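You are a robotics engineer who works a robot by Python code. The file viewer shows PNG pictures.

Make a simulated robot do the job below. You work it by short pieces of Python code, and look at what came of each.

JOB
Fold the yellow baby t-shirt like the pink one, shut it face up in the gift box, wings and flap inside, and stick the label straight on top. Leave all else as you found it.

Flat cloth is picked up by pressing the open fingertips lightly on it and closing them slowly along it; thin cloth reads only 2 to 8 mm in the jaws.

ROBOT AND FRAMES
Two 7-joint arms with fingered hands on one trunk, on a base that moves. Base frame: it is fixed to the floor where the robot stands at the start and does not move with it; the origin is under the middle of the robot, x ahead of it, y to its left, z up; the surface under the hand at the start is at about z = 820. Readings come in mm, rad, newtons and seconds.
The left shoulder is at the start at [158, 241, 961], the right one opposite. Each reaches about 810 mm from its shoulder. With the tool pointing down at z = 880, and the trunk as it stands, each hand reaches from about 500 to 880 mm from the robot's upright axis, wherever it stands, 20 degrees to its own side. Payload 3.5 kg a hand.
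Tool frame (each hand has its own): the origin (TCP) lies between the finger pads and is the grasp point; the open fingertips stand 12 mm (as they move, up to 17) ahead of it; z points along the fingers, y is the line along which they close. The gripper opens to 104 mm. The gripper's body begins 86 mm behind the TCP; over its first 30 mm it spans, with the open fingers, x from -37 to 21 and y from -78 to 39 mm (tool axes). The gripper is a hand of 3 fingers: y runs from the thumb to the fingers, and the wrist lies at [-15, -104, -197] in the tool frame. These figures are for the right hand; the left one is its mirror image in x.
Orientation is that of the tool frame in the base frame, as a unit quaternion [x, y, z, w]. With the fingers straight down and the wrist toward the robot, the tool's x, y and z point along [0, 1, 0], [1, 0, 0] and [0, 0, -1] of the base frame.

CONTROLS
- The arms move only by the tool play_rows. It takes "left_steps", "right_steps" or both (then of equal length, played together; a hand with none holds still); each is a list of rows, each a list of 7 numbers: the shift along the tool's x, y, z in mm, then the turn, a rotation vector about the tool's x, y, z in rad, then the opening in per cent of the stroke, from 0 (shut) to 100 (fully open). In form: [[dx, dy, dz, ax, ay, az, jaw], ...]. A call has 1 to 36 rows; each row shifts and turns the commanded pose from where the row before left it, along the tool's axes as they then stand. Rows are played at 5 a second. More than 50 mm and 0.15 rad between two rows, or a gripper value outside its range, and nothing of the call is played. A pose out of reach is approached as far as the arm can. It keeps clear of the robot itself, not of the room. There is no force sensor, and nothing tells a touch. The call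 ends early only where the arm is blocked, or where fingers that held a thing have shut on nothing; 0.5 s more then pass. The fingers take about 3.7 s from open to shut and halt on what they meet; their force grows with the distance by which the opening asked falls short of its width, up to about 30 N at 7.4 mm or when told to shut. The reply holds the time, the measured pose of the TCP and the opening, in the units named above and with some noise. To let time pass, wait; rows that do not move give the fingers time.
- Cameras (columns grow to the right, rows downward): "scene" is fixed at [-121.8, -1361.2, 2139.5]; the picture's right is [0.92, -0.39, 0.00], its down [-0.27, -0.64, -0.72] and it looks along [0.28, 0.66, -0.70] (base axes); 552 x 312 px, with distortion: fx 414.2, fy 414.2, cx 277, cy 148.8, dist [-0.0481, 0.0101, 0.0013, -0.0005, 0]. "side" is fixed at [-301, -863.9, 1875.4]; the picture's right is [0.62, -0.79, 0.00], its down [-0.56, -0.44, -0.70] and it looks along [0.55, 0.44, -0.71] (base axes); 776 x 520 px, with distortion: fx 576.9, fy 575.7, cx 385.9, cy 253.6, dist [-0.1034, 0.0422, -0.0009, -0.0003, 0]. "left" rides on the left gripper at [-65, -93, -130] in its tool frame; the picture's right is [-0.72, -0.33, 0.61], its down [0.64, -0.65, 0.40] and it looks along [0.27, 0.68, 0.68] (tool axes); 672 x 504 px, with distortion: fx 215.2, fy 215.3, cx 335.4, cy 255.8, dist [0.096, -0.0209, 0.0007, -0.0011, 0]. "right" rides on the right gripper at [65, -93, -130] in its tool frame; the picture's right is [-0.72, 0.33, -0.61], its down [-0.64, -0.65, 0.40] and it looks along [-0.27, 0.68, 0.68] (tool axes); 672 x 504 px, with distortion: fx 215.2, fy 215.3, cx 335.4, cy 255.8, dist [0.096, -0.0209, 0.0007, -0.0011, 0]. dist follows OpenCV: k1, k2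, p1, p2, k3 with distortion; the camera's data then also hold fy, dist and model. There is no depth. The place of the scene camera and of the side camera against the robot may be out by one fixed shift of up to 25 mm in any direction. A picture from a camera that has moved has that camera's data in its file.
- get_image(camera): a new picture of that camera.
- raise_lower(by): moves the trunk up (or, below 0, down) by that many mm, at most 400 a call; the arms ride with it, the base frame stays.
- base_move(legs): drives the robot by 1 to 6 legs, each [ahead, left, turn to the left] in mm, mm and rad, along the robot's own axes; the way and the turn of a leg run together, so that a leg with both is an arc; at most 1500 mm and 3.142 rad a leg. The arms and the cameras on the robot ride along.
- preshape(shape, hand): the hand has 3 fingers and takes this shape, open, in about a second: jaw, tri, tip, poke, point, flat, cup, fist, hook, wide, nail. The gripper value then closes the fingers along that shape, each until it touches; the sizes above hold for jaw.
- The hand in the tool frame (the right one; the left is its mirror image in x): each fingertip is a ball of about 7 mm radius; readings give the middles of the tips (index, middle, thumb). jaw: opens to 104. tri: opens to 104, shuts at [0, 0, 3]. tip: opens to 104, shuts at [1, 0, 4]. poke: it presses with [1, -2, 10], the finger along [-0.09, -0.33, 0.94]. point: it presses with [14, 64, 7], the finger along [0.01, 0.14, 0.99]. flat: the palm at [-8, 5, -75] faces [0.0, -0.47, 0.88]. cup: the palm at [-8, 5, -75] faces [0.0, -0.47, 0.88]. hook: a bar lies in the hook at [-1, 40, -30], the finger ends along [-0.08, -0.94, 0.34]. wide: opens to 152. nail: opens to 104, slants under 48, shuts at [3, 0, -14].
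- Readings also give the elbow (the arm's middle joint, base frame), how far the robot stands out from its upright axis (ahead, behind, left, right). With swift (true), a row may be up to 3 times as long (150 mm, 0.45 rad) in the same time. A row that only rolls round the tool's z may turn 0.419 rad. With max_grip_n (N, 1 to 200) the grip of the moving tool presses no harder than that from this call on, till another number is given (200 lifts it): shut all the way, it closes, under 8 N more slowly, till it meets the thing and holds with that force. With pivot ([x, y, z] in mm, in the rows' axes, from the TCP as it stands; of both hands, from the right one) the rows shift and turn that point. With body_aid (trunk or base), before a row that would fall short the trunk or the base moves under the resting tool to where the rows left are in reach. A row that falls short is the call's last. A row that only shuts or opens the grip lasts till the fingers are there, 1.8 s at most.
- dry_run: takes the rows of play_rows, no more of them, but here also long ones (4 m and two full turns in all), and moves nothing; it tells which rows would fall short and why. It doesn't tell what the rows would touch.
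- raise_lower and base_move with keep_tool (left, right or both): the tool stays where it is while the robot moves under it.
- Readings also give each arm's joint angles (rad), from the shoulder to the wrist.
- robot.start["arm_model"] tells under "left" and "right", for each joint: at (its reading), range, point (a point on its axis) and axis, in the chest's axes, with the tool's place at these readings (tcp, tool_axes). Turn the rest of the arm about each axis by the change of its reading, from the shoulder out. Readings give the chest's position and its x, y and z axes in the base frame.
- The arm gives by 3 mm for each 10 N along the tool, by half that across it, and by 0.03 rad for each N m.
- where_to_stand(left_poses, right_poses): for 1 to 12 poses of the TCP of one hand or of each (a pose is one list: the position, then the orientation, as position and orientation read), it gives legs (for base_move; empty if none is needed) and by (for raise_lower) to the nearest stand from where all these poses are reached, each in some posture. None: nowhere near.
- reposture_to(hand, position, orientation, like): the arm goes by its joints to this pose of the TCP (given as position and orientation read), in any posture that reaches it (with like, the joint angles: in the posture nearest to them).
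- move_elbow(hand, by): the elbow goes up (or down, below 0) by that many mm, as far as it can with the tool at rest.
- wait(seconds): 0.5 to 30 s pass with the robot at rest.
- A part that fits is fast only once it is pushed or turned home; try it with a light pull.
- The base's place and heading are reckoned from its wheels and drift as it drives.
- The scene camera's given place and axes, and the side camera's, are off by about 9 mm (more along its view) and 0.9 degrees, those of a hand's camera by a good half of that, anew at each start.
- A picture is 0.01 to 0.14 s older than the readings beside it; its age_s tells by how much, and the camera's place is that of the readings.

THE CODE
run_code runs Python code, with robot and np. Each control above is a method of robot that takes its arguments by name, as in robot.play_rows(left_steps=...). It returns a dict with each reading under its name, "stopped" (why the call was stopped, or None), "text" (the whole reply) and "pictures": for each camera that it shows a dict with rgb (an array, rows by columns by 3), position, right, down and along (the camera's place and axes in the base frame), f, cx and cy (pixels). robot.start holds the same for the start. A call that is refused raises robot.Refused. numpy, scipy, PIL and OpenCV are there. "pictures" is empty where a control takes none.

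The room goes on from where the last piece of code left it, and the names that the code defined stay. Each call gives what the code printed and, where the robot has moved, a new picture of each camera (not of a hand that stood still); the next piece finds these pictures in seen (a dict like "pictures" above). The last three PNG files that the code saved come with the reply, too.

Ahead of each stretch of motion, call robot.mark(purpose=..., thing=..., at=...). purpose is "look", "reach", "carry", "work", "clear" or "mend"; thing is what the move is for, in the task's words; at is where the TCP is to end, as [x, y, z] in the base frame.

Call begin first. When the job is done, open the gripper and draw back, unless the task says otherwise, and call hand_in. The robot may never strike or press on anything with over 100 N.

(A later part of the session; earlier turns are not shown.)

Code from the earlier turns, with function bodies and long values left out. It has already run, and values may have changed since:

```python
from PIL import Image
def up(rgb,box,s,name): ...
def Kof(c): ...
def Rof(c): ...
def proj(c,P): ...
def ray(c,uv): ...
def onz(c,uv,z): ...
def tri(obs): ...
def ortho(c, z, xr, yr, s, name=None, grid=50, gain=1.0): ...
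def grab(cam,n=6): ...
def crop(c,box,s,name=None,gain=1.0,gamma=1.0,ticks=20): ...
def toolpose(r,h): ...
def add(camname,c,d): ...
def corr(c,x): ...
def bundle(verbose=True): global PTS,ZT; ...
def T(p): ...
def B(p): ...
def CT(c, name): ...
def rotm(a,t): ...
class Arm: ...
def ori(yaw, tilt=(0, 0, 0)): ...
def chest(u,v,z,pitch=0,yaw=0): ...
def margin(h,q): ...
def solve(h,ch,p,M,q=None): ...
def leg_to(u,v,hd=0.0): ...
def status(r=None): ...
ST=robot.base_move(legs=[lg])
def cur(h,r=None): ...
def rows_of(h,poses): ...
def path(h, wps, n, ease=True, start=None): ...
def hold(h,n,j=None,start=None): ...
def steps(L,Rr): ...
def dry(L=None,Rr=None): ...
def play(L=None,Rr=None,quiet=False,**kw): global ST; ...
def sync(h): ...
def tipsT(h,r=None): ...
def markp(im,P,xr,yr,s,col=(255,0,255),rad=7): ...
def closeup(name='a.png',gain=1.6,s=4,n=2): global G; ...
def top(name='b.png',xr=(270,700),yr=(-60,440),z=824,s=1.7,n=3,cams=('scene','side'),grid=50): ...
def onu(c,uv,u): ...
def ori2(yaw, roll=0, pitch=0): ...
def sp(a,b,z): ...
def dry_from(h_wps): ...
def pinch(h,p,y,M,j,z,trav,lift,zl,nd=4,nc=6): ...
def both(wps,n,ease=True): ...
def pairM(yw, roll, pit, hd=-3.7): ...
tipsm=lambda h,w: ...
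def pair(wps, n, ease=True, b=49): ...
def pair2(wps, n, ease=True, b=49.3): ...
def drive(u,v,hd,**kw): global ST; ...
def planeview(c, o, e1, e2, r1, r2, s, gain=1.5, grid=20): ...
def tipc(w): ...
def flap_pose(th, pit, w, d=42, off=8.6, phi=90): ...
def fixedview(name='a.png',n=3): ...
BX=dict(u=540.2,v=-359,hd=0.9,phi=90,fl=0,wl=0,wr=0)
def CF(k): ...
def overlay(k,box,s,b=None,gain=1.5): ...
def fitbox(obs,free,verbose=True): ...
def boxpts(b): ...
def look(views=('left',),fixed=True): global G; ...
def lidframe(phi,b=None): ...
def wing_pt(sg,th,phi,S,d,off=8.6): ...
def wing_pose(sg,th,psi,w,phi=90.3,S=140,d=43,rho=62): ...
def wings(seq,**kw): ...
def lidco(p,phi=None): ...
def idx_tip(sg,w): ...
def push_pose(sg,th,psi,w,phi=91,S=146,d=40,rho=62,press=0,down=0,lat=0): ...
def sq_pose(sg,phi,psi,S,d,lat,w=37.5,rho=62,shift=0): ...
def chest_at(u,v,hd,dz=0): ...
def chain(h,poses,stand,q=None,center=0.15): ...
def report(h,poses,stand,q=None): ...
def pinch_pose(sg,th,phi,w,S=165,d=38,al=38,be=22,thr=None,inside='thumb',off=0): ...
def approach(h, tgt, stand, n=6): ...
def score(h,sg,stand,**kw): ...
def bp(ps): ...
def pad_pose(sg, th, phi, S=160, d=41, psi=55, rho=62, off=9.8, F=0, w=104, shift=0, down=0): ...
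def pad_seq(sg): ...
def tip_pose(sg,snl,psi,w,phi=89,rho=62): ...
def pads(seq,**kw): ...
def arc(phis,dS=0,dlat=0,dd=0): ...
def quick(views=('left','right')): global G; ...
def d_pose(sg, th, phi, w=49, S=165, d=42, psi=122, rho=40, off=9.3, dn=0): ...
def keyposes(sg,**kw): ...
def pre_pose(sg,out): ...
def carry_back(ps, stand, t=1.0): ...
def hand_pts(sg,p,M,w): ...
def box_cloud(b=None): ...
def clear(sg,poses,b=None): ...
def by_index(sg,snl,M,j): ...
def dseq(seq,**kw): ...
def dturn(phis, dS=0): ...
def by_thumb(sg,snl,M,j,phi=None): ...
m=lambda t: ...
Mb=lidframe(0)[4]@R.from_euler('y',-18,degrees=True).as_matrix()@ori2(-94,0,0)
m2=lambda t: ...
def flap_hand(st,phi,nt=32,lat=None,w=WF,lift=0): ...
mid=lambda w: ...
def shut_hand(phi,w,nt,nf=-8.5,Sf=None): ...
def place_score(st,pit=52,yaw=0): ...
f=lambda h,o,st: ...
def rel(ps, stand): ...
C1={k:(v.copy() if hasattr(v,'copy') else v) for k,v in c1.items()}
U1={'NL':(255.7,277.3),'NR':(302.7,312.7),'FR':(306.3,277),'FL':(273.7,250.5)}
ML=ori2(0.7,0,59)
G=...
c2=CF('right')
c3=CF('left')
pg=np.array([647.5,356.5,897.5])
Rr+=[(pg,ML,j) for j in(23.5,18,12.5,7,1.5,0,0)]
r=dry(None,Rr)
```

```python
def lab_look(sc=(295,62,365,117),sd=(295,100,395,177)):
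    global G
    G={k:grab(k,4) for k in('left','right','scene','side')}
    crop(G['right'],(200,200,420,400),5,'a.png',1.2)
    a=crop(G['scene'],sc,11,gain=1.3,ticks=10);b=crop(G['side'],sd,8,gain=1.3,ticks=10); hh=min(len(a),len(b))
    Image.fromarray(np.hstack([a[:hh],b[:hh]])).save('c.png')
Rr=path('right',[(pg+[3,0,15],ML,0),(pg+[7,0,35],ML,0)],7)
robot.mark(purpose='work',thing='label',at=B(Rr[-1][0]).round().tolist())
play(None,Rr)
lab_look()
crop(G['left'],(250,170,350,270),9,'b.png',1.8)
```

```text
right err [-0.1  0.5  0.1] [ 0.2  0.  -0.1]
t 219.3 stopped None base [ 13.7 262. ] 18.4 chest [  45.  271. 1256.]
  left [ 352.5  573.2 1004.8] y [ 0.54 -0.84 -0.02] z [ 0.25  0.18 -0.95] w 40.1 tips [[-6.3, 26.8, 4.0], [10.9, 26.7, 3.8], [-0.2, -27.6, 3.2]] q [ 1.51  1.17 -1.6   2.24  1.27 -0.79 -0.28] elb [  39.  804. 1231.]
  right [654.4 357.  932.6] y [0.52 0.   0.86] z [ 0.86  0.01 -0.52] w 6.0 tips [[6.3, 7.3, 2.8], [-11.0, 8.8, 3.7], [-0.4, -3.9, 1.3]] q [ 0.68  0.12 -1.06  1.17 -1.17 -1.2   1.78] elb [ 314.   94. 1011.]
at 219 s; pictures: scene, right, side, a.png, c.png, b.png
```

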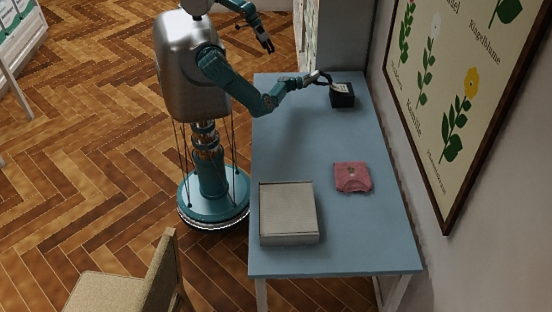

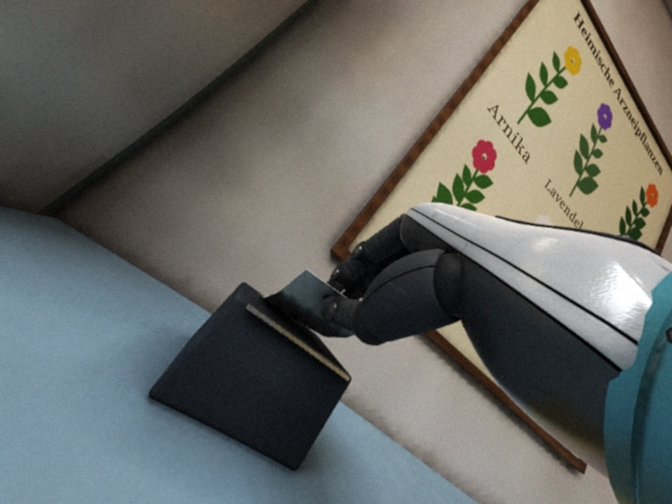

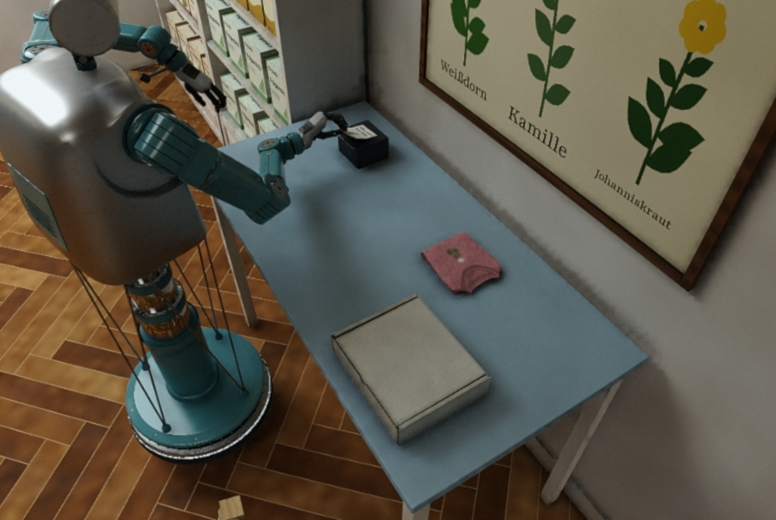

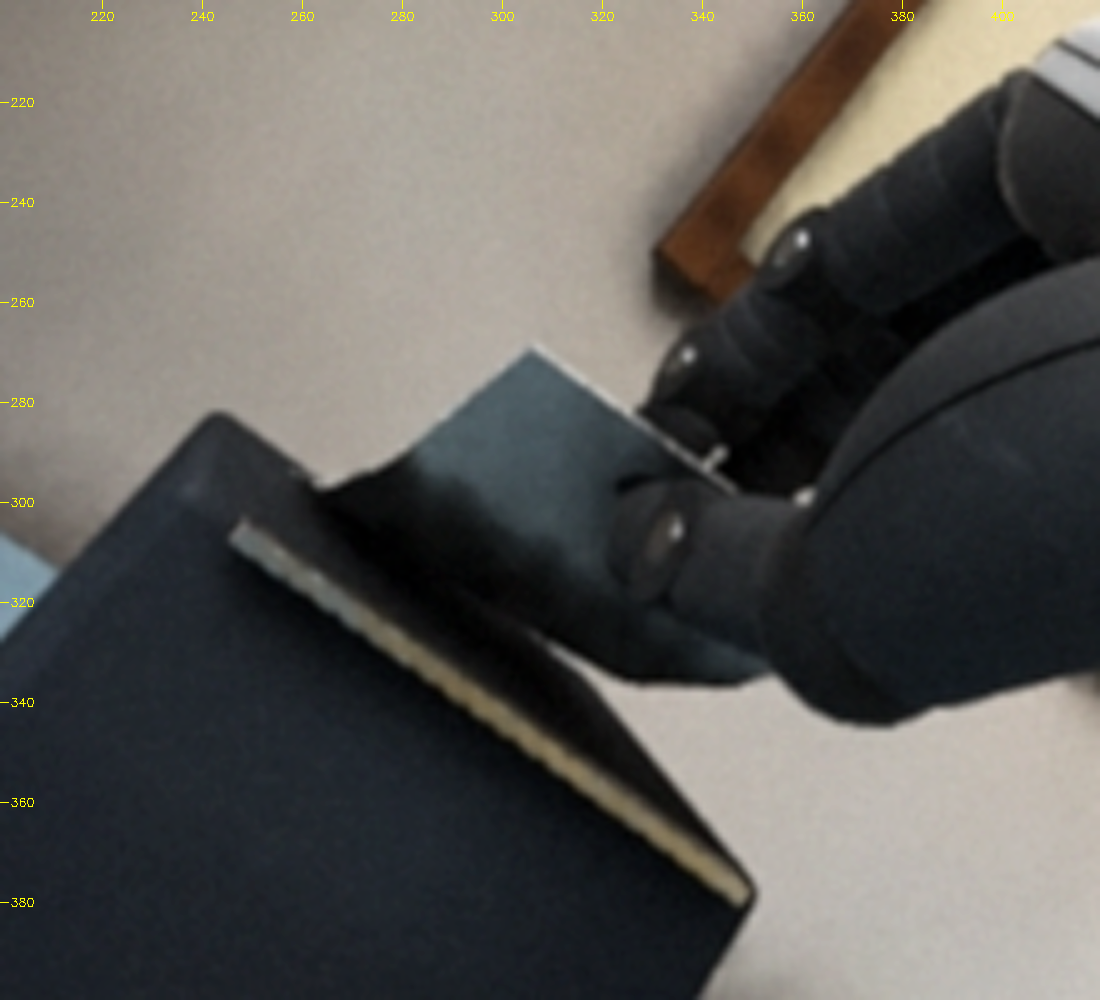

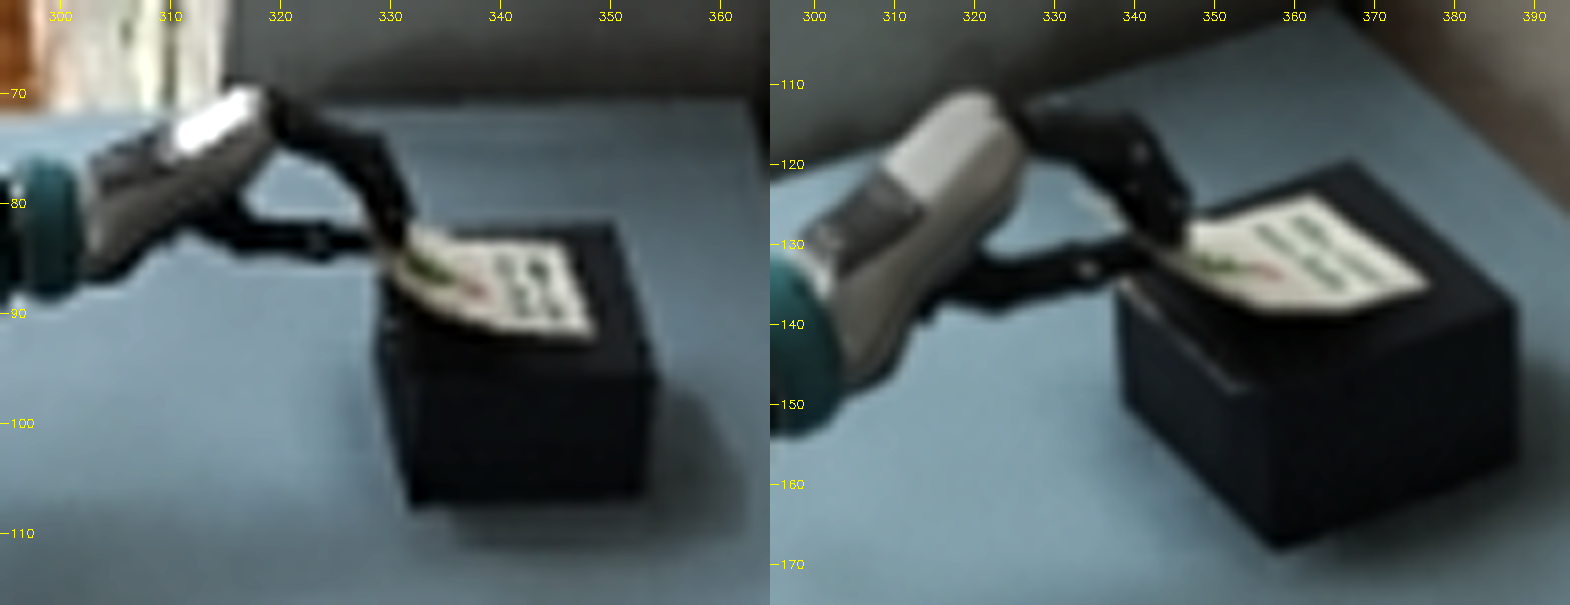

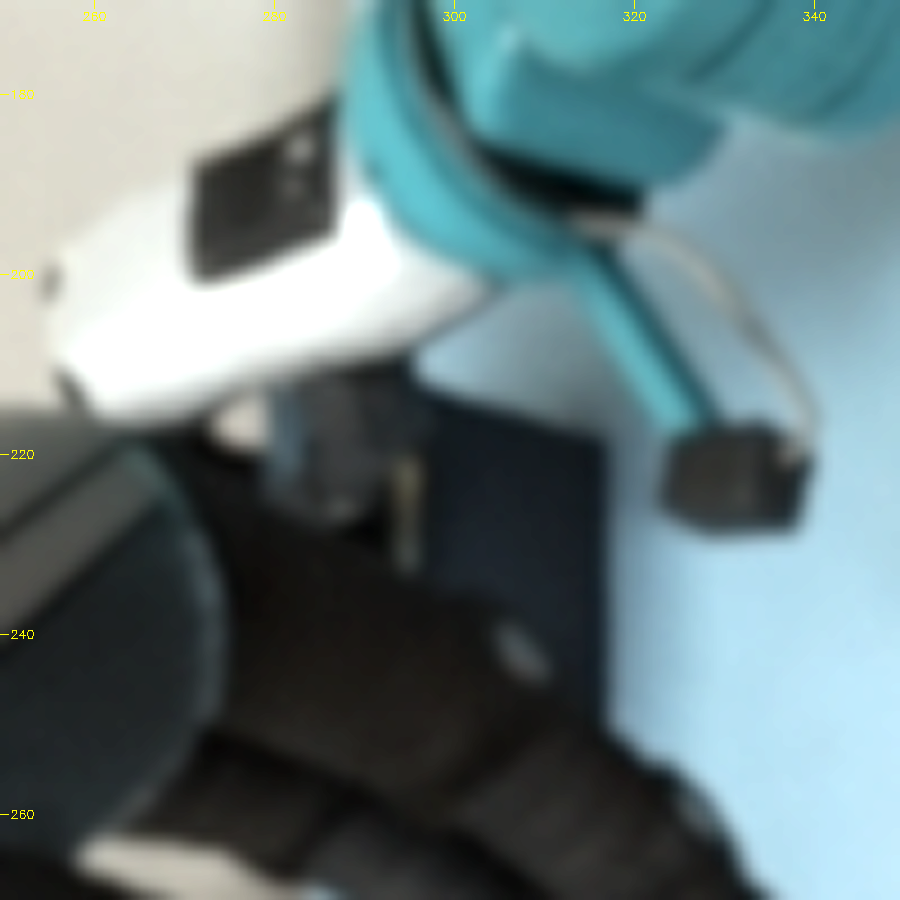

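```python
Rr=path('right',[(pg+[13,0,52],ML,0),(pg+[22,0,72],ML,0),(pg+[22,0,94],ML,0),(pg+[2,0,118],ML,0)],11)
r=dry(None,Rr)
if 'every row is in reach' in r['text']:
    robot.mark(purpose='work',thing='label',at=B(Rr[-1][0]).round().tolist())
    play(None,Rr)
    lab_look((295,50,365,110),(295,85,395,168))
```

```text
right_steps 11 max step 10.9 0.0
every row is in reach
right fingertips at the last pose, as now bent (base frame): [[742.0, 105.0, 1020.0], [737.0, 89.0, 1021.0], [733.0, 102.0, 1011.0]]
right err [0.4 0.5 0.1] [ 0.3  0.1 -0. ]
t 221.8 stopped None base [ 13.7 262. ] 18.4 chest [  45.  271. 1256.]
  left [ 352.5  573.1 1004.8] y [ 0.54 -0.84 -0.02] z [ 0.25  0.18 -0.95] w 40.1 tips [[-6.3, 26.8, 4.0], [10.9, 26.7, 3.8], [-0.2, -27.6, 3.2]] q [ 1.51  1.17 -1.6   2.24  1.27 -0.79 -0.28] elb [  39.  804. 1231.]
  right [ 649.9  357.  1015.6] y [0.52 0.   0.86] z [ 0.86  0.01 -0.52] w 6.0 tips [[6.3, 7.3, 2.8], [-11.0, 8.8, 3.7], [-0.4, -3.9, 1.3]] q [ 0.7   0.18 -0.98  1.48 -1.04 -1.23  1.48] elb [ 324.   79. 1016.]
at 222 s; pictures: scene, right, side, a.png, c.png
```

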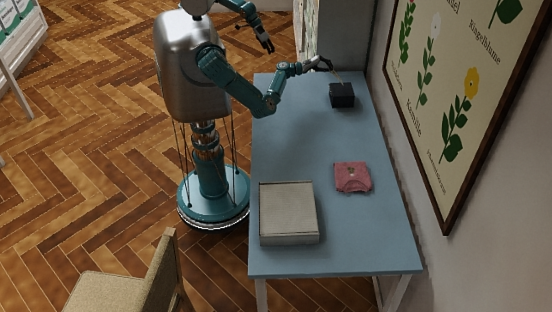

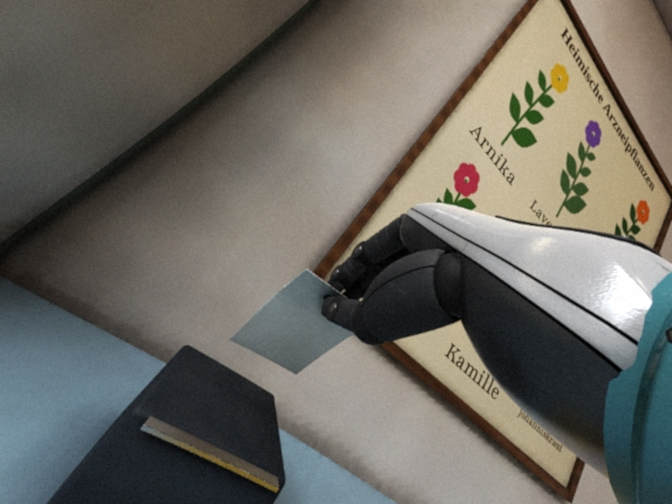

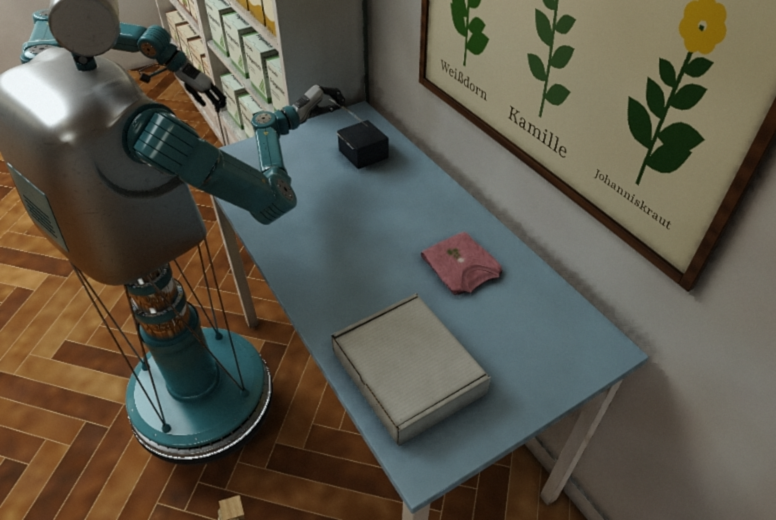

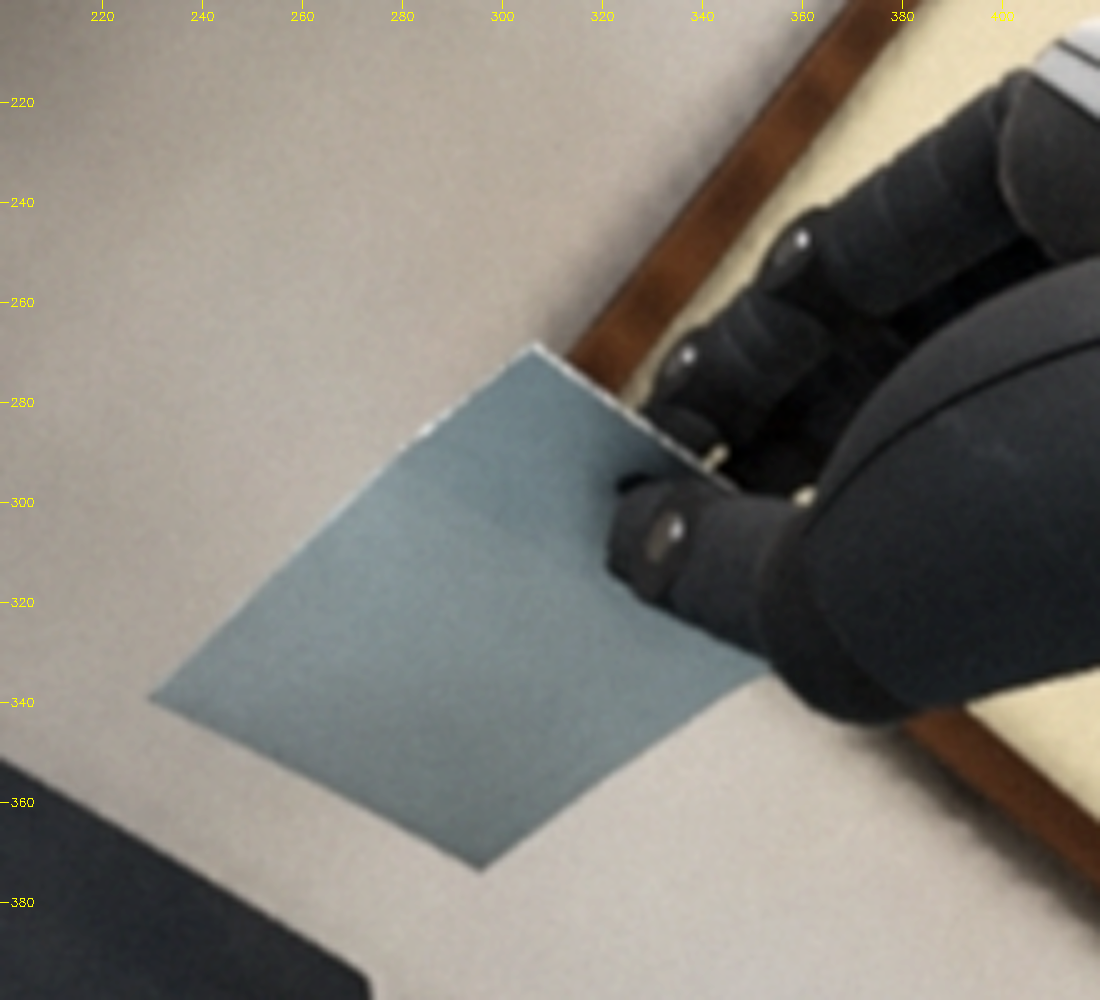

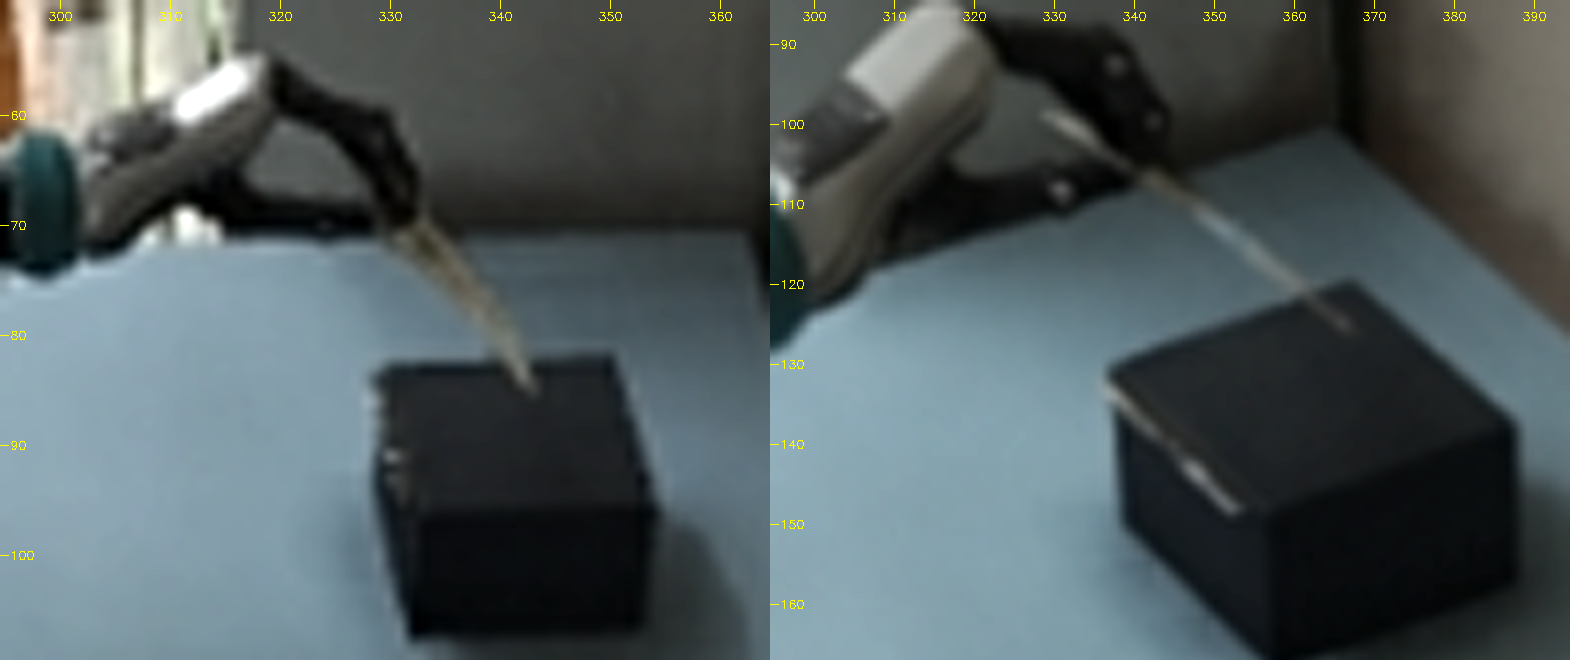

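```python
print('chair post',[np.round(x) for x in tri([(CF('scene'),(168,231)),(CF('side'),(231,506))])])
PLACE=(-55,-62,-24)
HR=(np.array([392,-358,1008.]),ori2(0.9,0,59)); HL=(np.array([462,-245,1000.]),Mb)
pr,Mr=carry_back(HR,PLACE); pl,Ml=carry_back(HL,PLACE); print(pr.round(0),pl.round(0))
Rr=path('right',[(pr,Mr,0)],10); L=path('left',[(pl,Ml,38)],10)
r=dry(L,Rr)
here=(13.7,262,18.4,0); q=chain('right',[x[:2] for x in Rr],here,center=0)[-1][0]
down=[(np.array(p,float),ori2(0.9,0,pt)) for p,pt in(([392,-358,1008],59),([400,-358,965],59),([385,-358,935],58),([374,-358,909],56),([335,-358,912],55),([292,-358,868],45))]
report('right',down,(*PLACE,0),q)
for q_,e,P in chain('right',down,(*PLACE,0),q,center=0): print('min-norm elbow',P[3].round(0),'wrist',P[5].round(0),round(e,1))
ql=chain('left',[x[:2] for x in L],here,center=0)[-1][0]
report('left',[HL]+[(np.array([u,-358,890.]),Mb) for u in(465,420,365)],(*PLACE,0),ql)
```

```text
chair post [array([ -10., -486.,  921.]), array([3., 3.])]
[ 543.  345. 1008.] [ 519.  475. 1000.]
left_steps 10 max step 23.9 0.014
right_steps 10 max step 13.3 0.092
every row is in reach
left fingertips at the last pose, as now bent (base frame): [[659.0, 232.0, 993.0], [674.0, 237.0, 999.0], [647.0, 286.0, 997.0]]
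right fingertips at the last pose, as now bent (base frame): [[634.0, 136.0, 1012.0], [642.0, 121.0, 1014.0], [630.0, 128.0, 1004.0]]
   r [ 0.44  0.67 -0.9   1.97 -0.99 -0.51  1.63] err 0.0 elb [ -81. -501. 1025.] wr [ 169. -377. 1020.] r 440.0 386.0
   r [ 0.27  0.49 -0.7   1.82 -1.27 -0.29  1.74] err 0.0 elb [ -93. -448.  988.] wr [ 177. -377.  977.] r 388.0 391.0
   r [ 0.21  0.49 -0.69  1.77 -1.53 -0.29  1.97] err 0.0 elb [-108. -441.  984.] wr [ 163. -377.  951.] r 383.0 383.0
   r [ 0.25  0.56 -0.82  1.74 -1.55 -0.39  2.07] err 0.0 elb [-107. -460.  995.] wr [ 152. -377.  933.] r 402.0 377.0
   r [ 0.14  0.65 -0.79  1.87 -1.5  -0.42  2.  ] err 0.0 elb [-143. -469. 1003.] wr [ 114. -377.  940.] r 416.0 357.0
   r [-0.02  0.65 -0.67  1.93 -1.18 -0.32  1.64] err 0.0 elb [-180. -455. 1003.] wr [  79. -376.  934.] r 413.0 342.0
min-norm elbow [ -70. -520. 1045.] wrist [ 169. -377. 1020.] 0.0
min-norm elbow [ -70. -499. 1025.] wrist [ 177. -377.  977.] 0.0
min-norm elbow [ -82. -494. 1020.] wrist [ 163. -377.  951.] 0.0
min-norm elbow [ -88. -492. 1017.] wrist [ 152. -377.  933.] 0.0
min-norm elbow [-120. -504. 1027.] wrist [ 114. -377.  940.] 0.0
min-norm elbow [-144. -510. 1036.] wrist [  79. -376.  934.] 0.0
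   l [ 1.39  0.5  -1.39  1.65  1.1  -0.98 -0.14] err 0.0 elb [ 385.  135. 1183.] wr [ 422. -142. 1195.] r 482.0 483.0
   l [ 1.2   0.03 -1.34  0.96  0.99 -0.79 -0.38] err 0.0 elb [ 332.    6. 1125.] wr [ 425. -255. 1085.] r 393.0 517.0
   l [ 1.14  0.06 -1.33  1.18  0.81 -0.87 -0.19] err 0.0 elb [ 330.   19. 1109.] wr [ 380. -255. 1085.] r 393.0 476.0
   l [ 1.08  0.07 -1.35  1.37  0.66 -0.98 -0.01] err 0.0 elb [ 322.   25. 1092.] wr [ 325. -255. 1085.] r 386.0 426.0
at 222 s; pictures: scene, side
```

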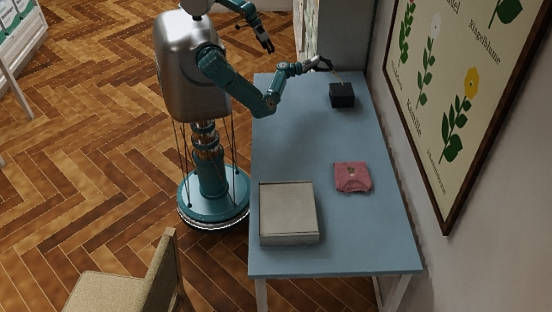

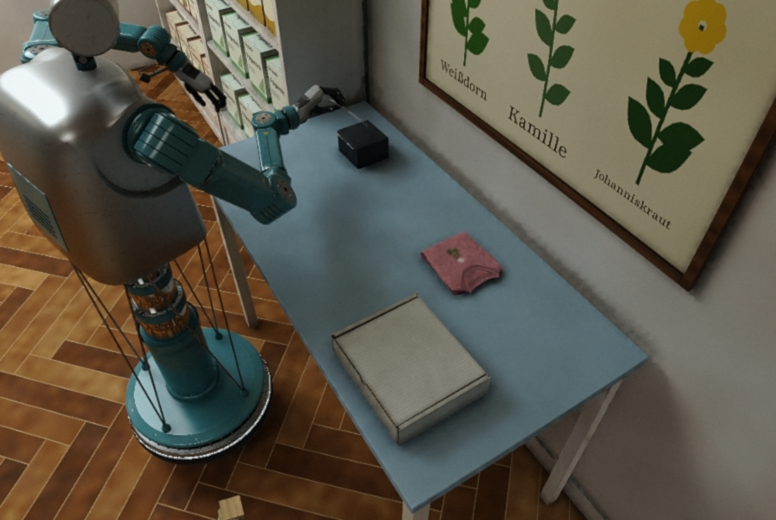

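```python
PLACE=(-50,-40,-26)
pr,Mr=carry_back(HR,PLACE); pl,Ml=carry_back(HL,PLACE)
Rr=path('right',[(pr,Mr,0)],9); L=path('left',[(pl,Ml,38)],9)
r=dry(L,Rr)
if 'every row is in reach' in r['text']:
    robot.mark(purpose='carry',thing='label',at=B(HR[0]).round().tolist())
    play(L,Rr)
    if not ST['stopped'] and ST['right_elbow'][2]>1005:
        drive(*PLACE)
        for h in('left','right'): sync(h)
        G={k:grab(k,5) for k in('left','right','scene','side')}
        Image.fromarray(overlay('right',(60,180,500,504),3.4,gain=1.3)).save('a.png')
        Image.fromarray(overlay('left',(200,40,600,400),3.4,gain=1.6)).save('b.png')
        a=overlay('scene',(245,150,335,255),8.7);b=overlay('side',(320,280,505,452),910/172)
        Image.fromarray(np.hstack([a[:905],b[:905]])).save('c.png')
```

```text
left_steps 9 max step 27.4 0.02
right_steps 9 max step 13.7 0.108
every row is in reach
left fingertips at the last pose, as now bent (base frame): [[662.0, 229.0, 993.0], [678.0, 234.0, 999.0], [649.0, 282.0, 998.0]]
right fingertips at the last pose, as now bent (base frame): [[642.0, 132.0, 1012.0], [650.0, 117.0, 1014.0], [638.0, 124.0, 1004.0]]
left err [0.5 0.5 0.4] [-0.2 -0.1  0.1]
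right err [-0.4  0.7 -0.2] [0.1 0.1 0.2]
t 224.1 stopped None base [ 13.7 262. ] 18.4 chest [  45.  271. 1256.]
  left [ 523.5  474.1 1000.4] y [ 0.66 -0.75 -0.02] z [ 0.22  0.22 -0.95] w 40.1 tips [[-6.3, 26.8, 4.0], [10.9, 26.7, 3.8], [-0.2, -27.6, 3.2]] q [ 1.51  0.5  -1.55  1.64  1.13 -0.89 -0.02] elb [ 213.  704. 1212.]
  right [ 551.7  344.5 1007.8] y [0.36 0.37 0.86] z [ 0.6   0.61 -0.52] w 6.0 tips [[6.3, 7.3, 2.8], [-11.0, 8.8, 3.7], [-0.4, -3.9, 1.3]] q [ 0.58  0.74 -1.05  1.94 -1.05 -0.54  1.82] elb [ 317.  -89. 1051.]
left cmd-meas [-2.7 -1.7  0.5]
right cmd-meas [-2.9 -2.   0.1]
t 226.6 stopped None base [-53.7 -42.1] -25.2 chest [ -22.  -55. 1256.]
  left [ 463.8 -238.5  999.5] y [-0.05 -1.   -0.02] z [ 0.31  0.01 -0.95] w 40.1 tips [[-6.3, 26.8, 4.0], [10.9, 26.7, 3.8], [-0.2, -27.6, 3.2]] q [ 1.51  0.5  -1.56  1.64  1.13 -0.89 -0.02] elb [ 399.  142. 1211.]
  right [ 395.4 -352.1 1007.9] y [0.51 0.01 0.86] z [ 0.86  0.03 -0.51] w 6.0 tips [[6.3, 7.3, 2.8], [-11.0, 8.8, 3.7], [-0.4, -3.9, 1.3]] q [ 0.58  0.74 -1.05  1.93 -1.06 -0.54  1.82] elb [ -74. -504. 1050.]
at 227 s; pictures: scene, right, left, side, a.png, b.png, c.png
```

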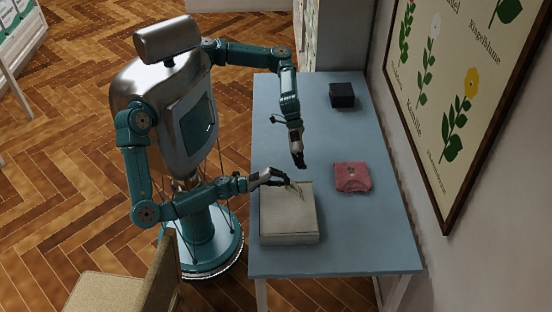

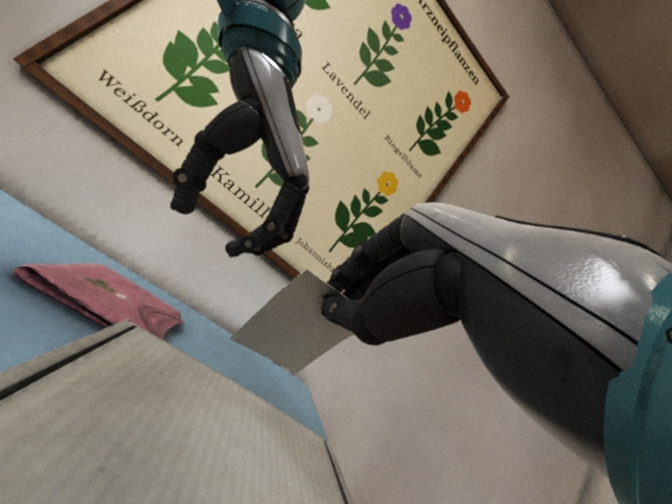

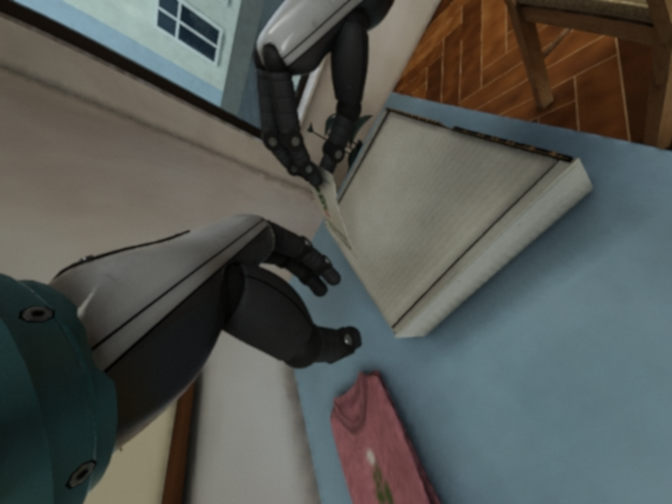

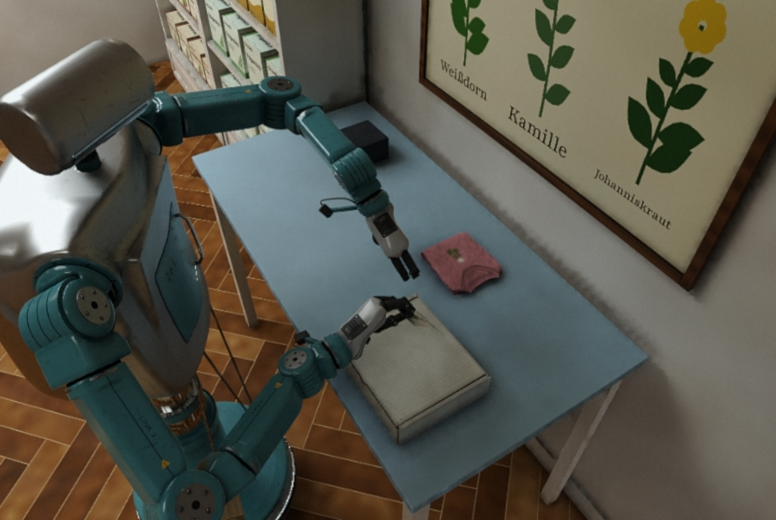

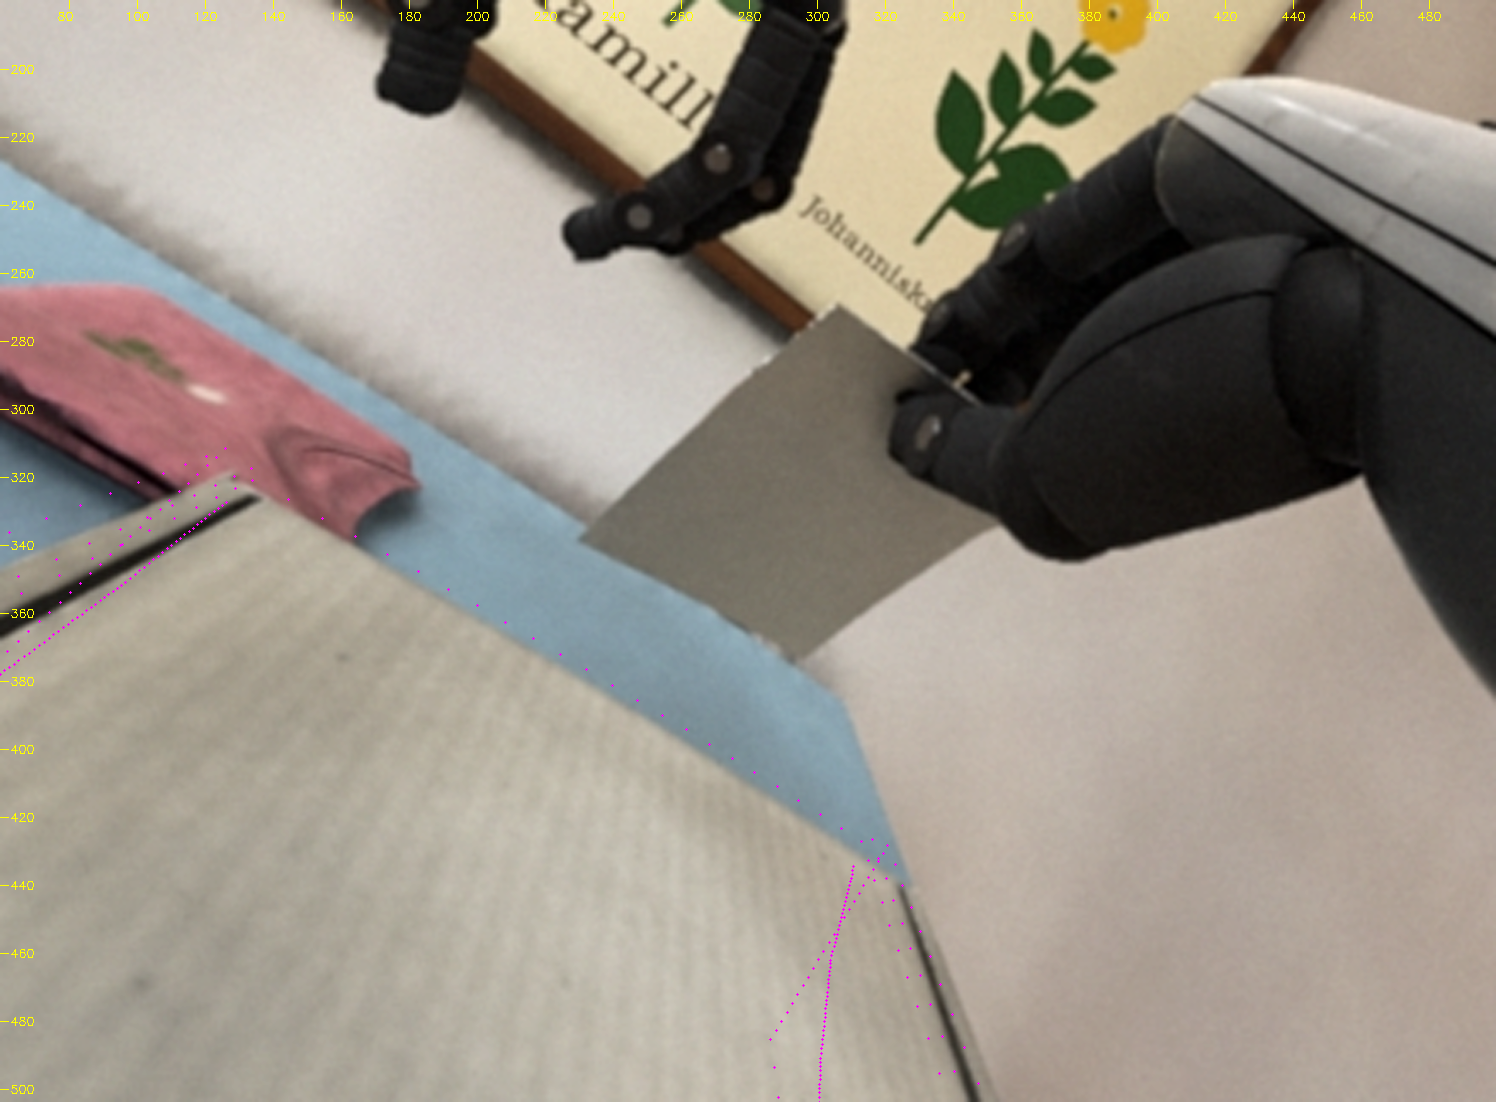

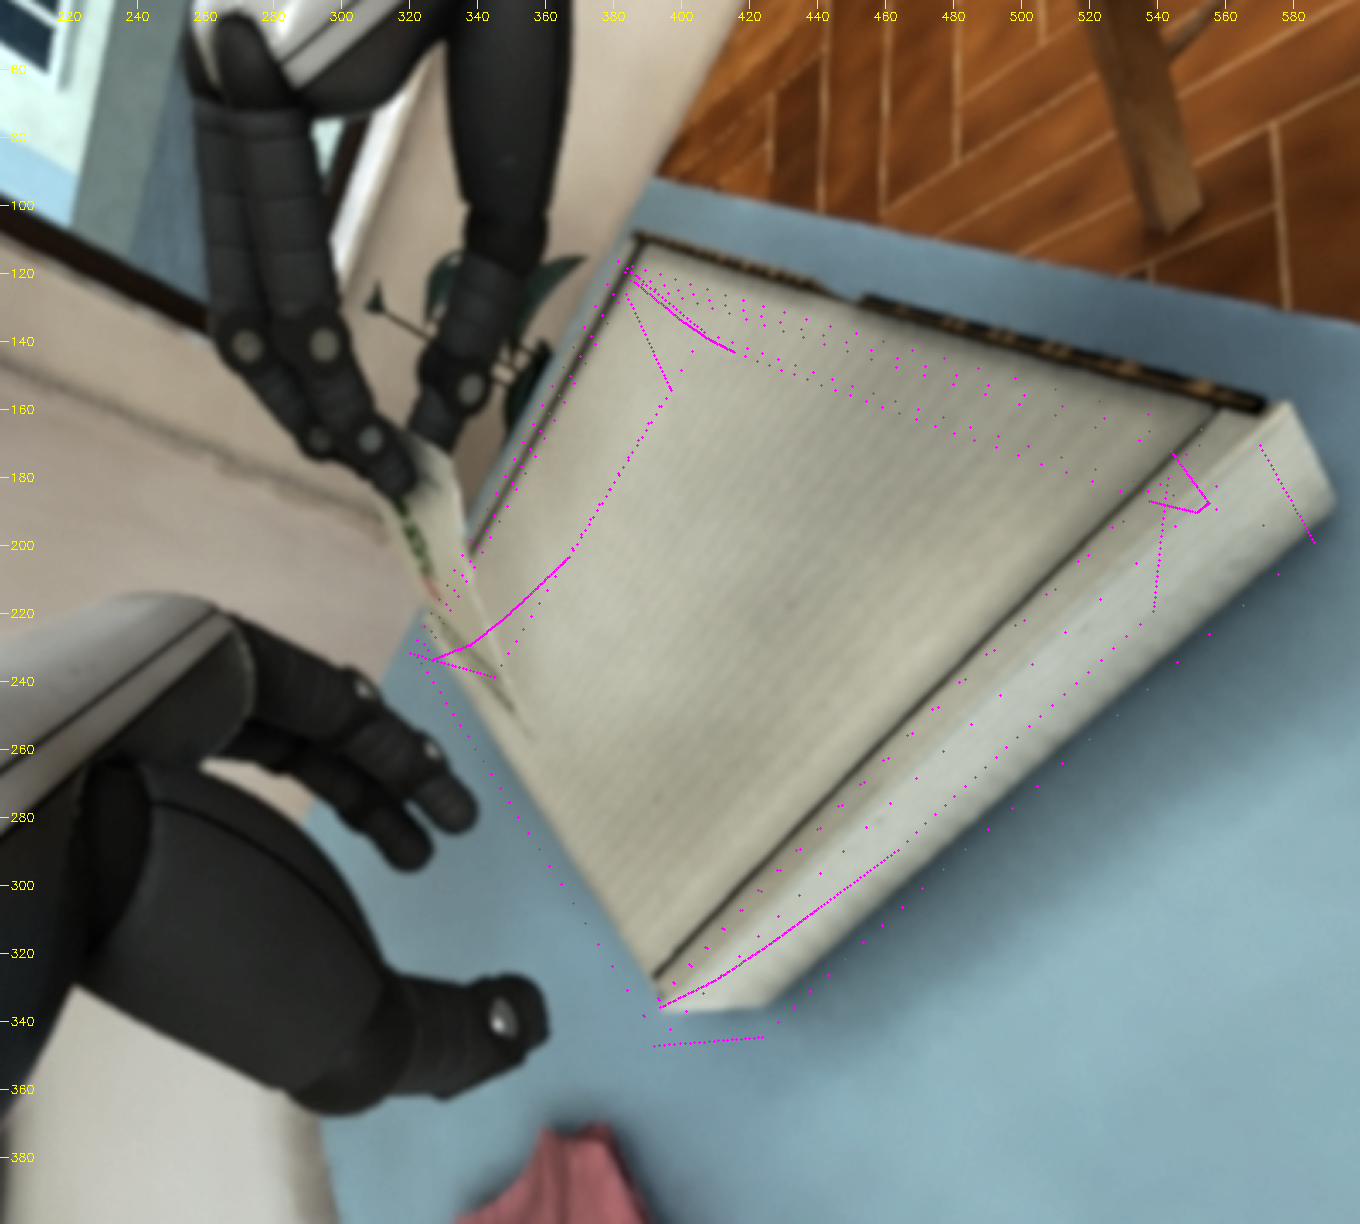

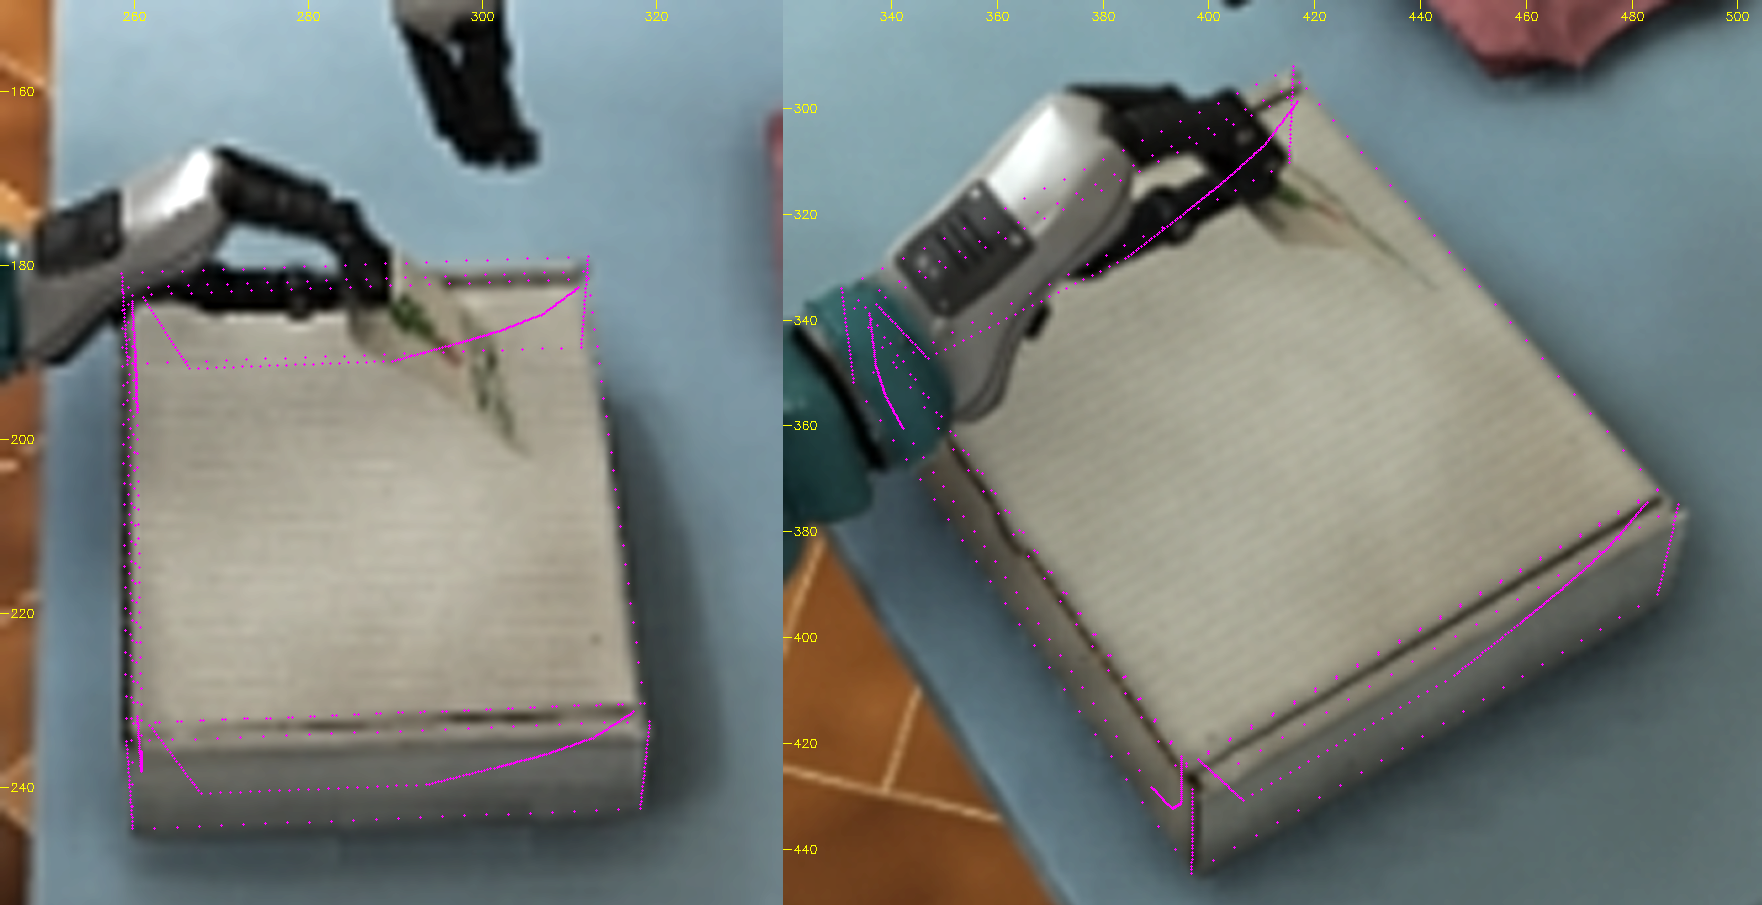

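```python
import inspect
print(BX)
status()
```

```text
{'u': 521.5, 'v': -357.75022904406023, 'hd': 0.8961770632964887, 'phi': 0.001, 'fl': 90, 'wl': 90, 'wr': 90}
t 226.6 stopped None base [-53.7 -42.1] -25.2 chest [ -22.  -55. 1256.]
  left [ 463.8 -238.5  999.5] y [-0.05 -1.   -0.02] z [ 0.31  0.01 -0.95] w 40.1 tips [[-6.3, 26.8, 4.0], [10.9, 26.7, 3.8], [-0.2, -27.6, 3.2]] q [ 1.51  0.5  -1.56  1.64  1.13 -0.89 -0.02] elb [ 399.  142. 1211.]
  right [ 395.4 -352.1 1007.9] y [0.51 0.01 0.86] z [ 0.86  0.03 -0.51] w 6.0 tips [[6.3, 7.3, 2.8], [-11.0, 8.8, 3.7], [-0.4, -3.9, 1.3]] q [ 0.58  0.74 -1.05  1.93 -1.06 -0.54  1.82] elb [ -74. -504. 1050.]
at 227 s; pictures: none, as the robot has not moved
```

```python
for k in ('left','right','side','scene'):
    G[k]=grab(k,6)
Image.fromarray(overlay('left',(0,0,672,504),2,gain=1.3)).save('ol.png')
Image.fromarray(overlay('right',(0,0,672,504),2,gain=1.3)).save('or.png')
Image.fromarray(overlay('side',(0,0,776,520),2,gain=1.1)).save('os.png')
```

```text
at 227 s; pictures: ol.png, or.png, os.png
```

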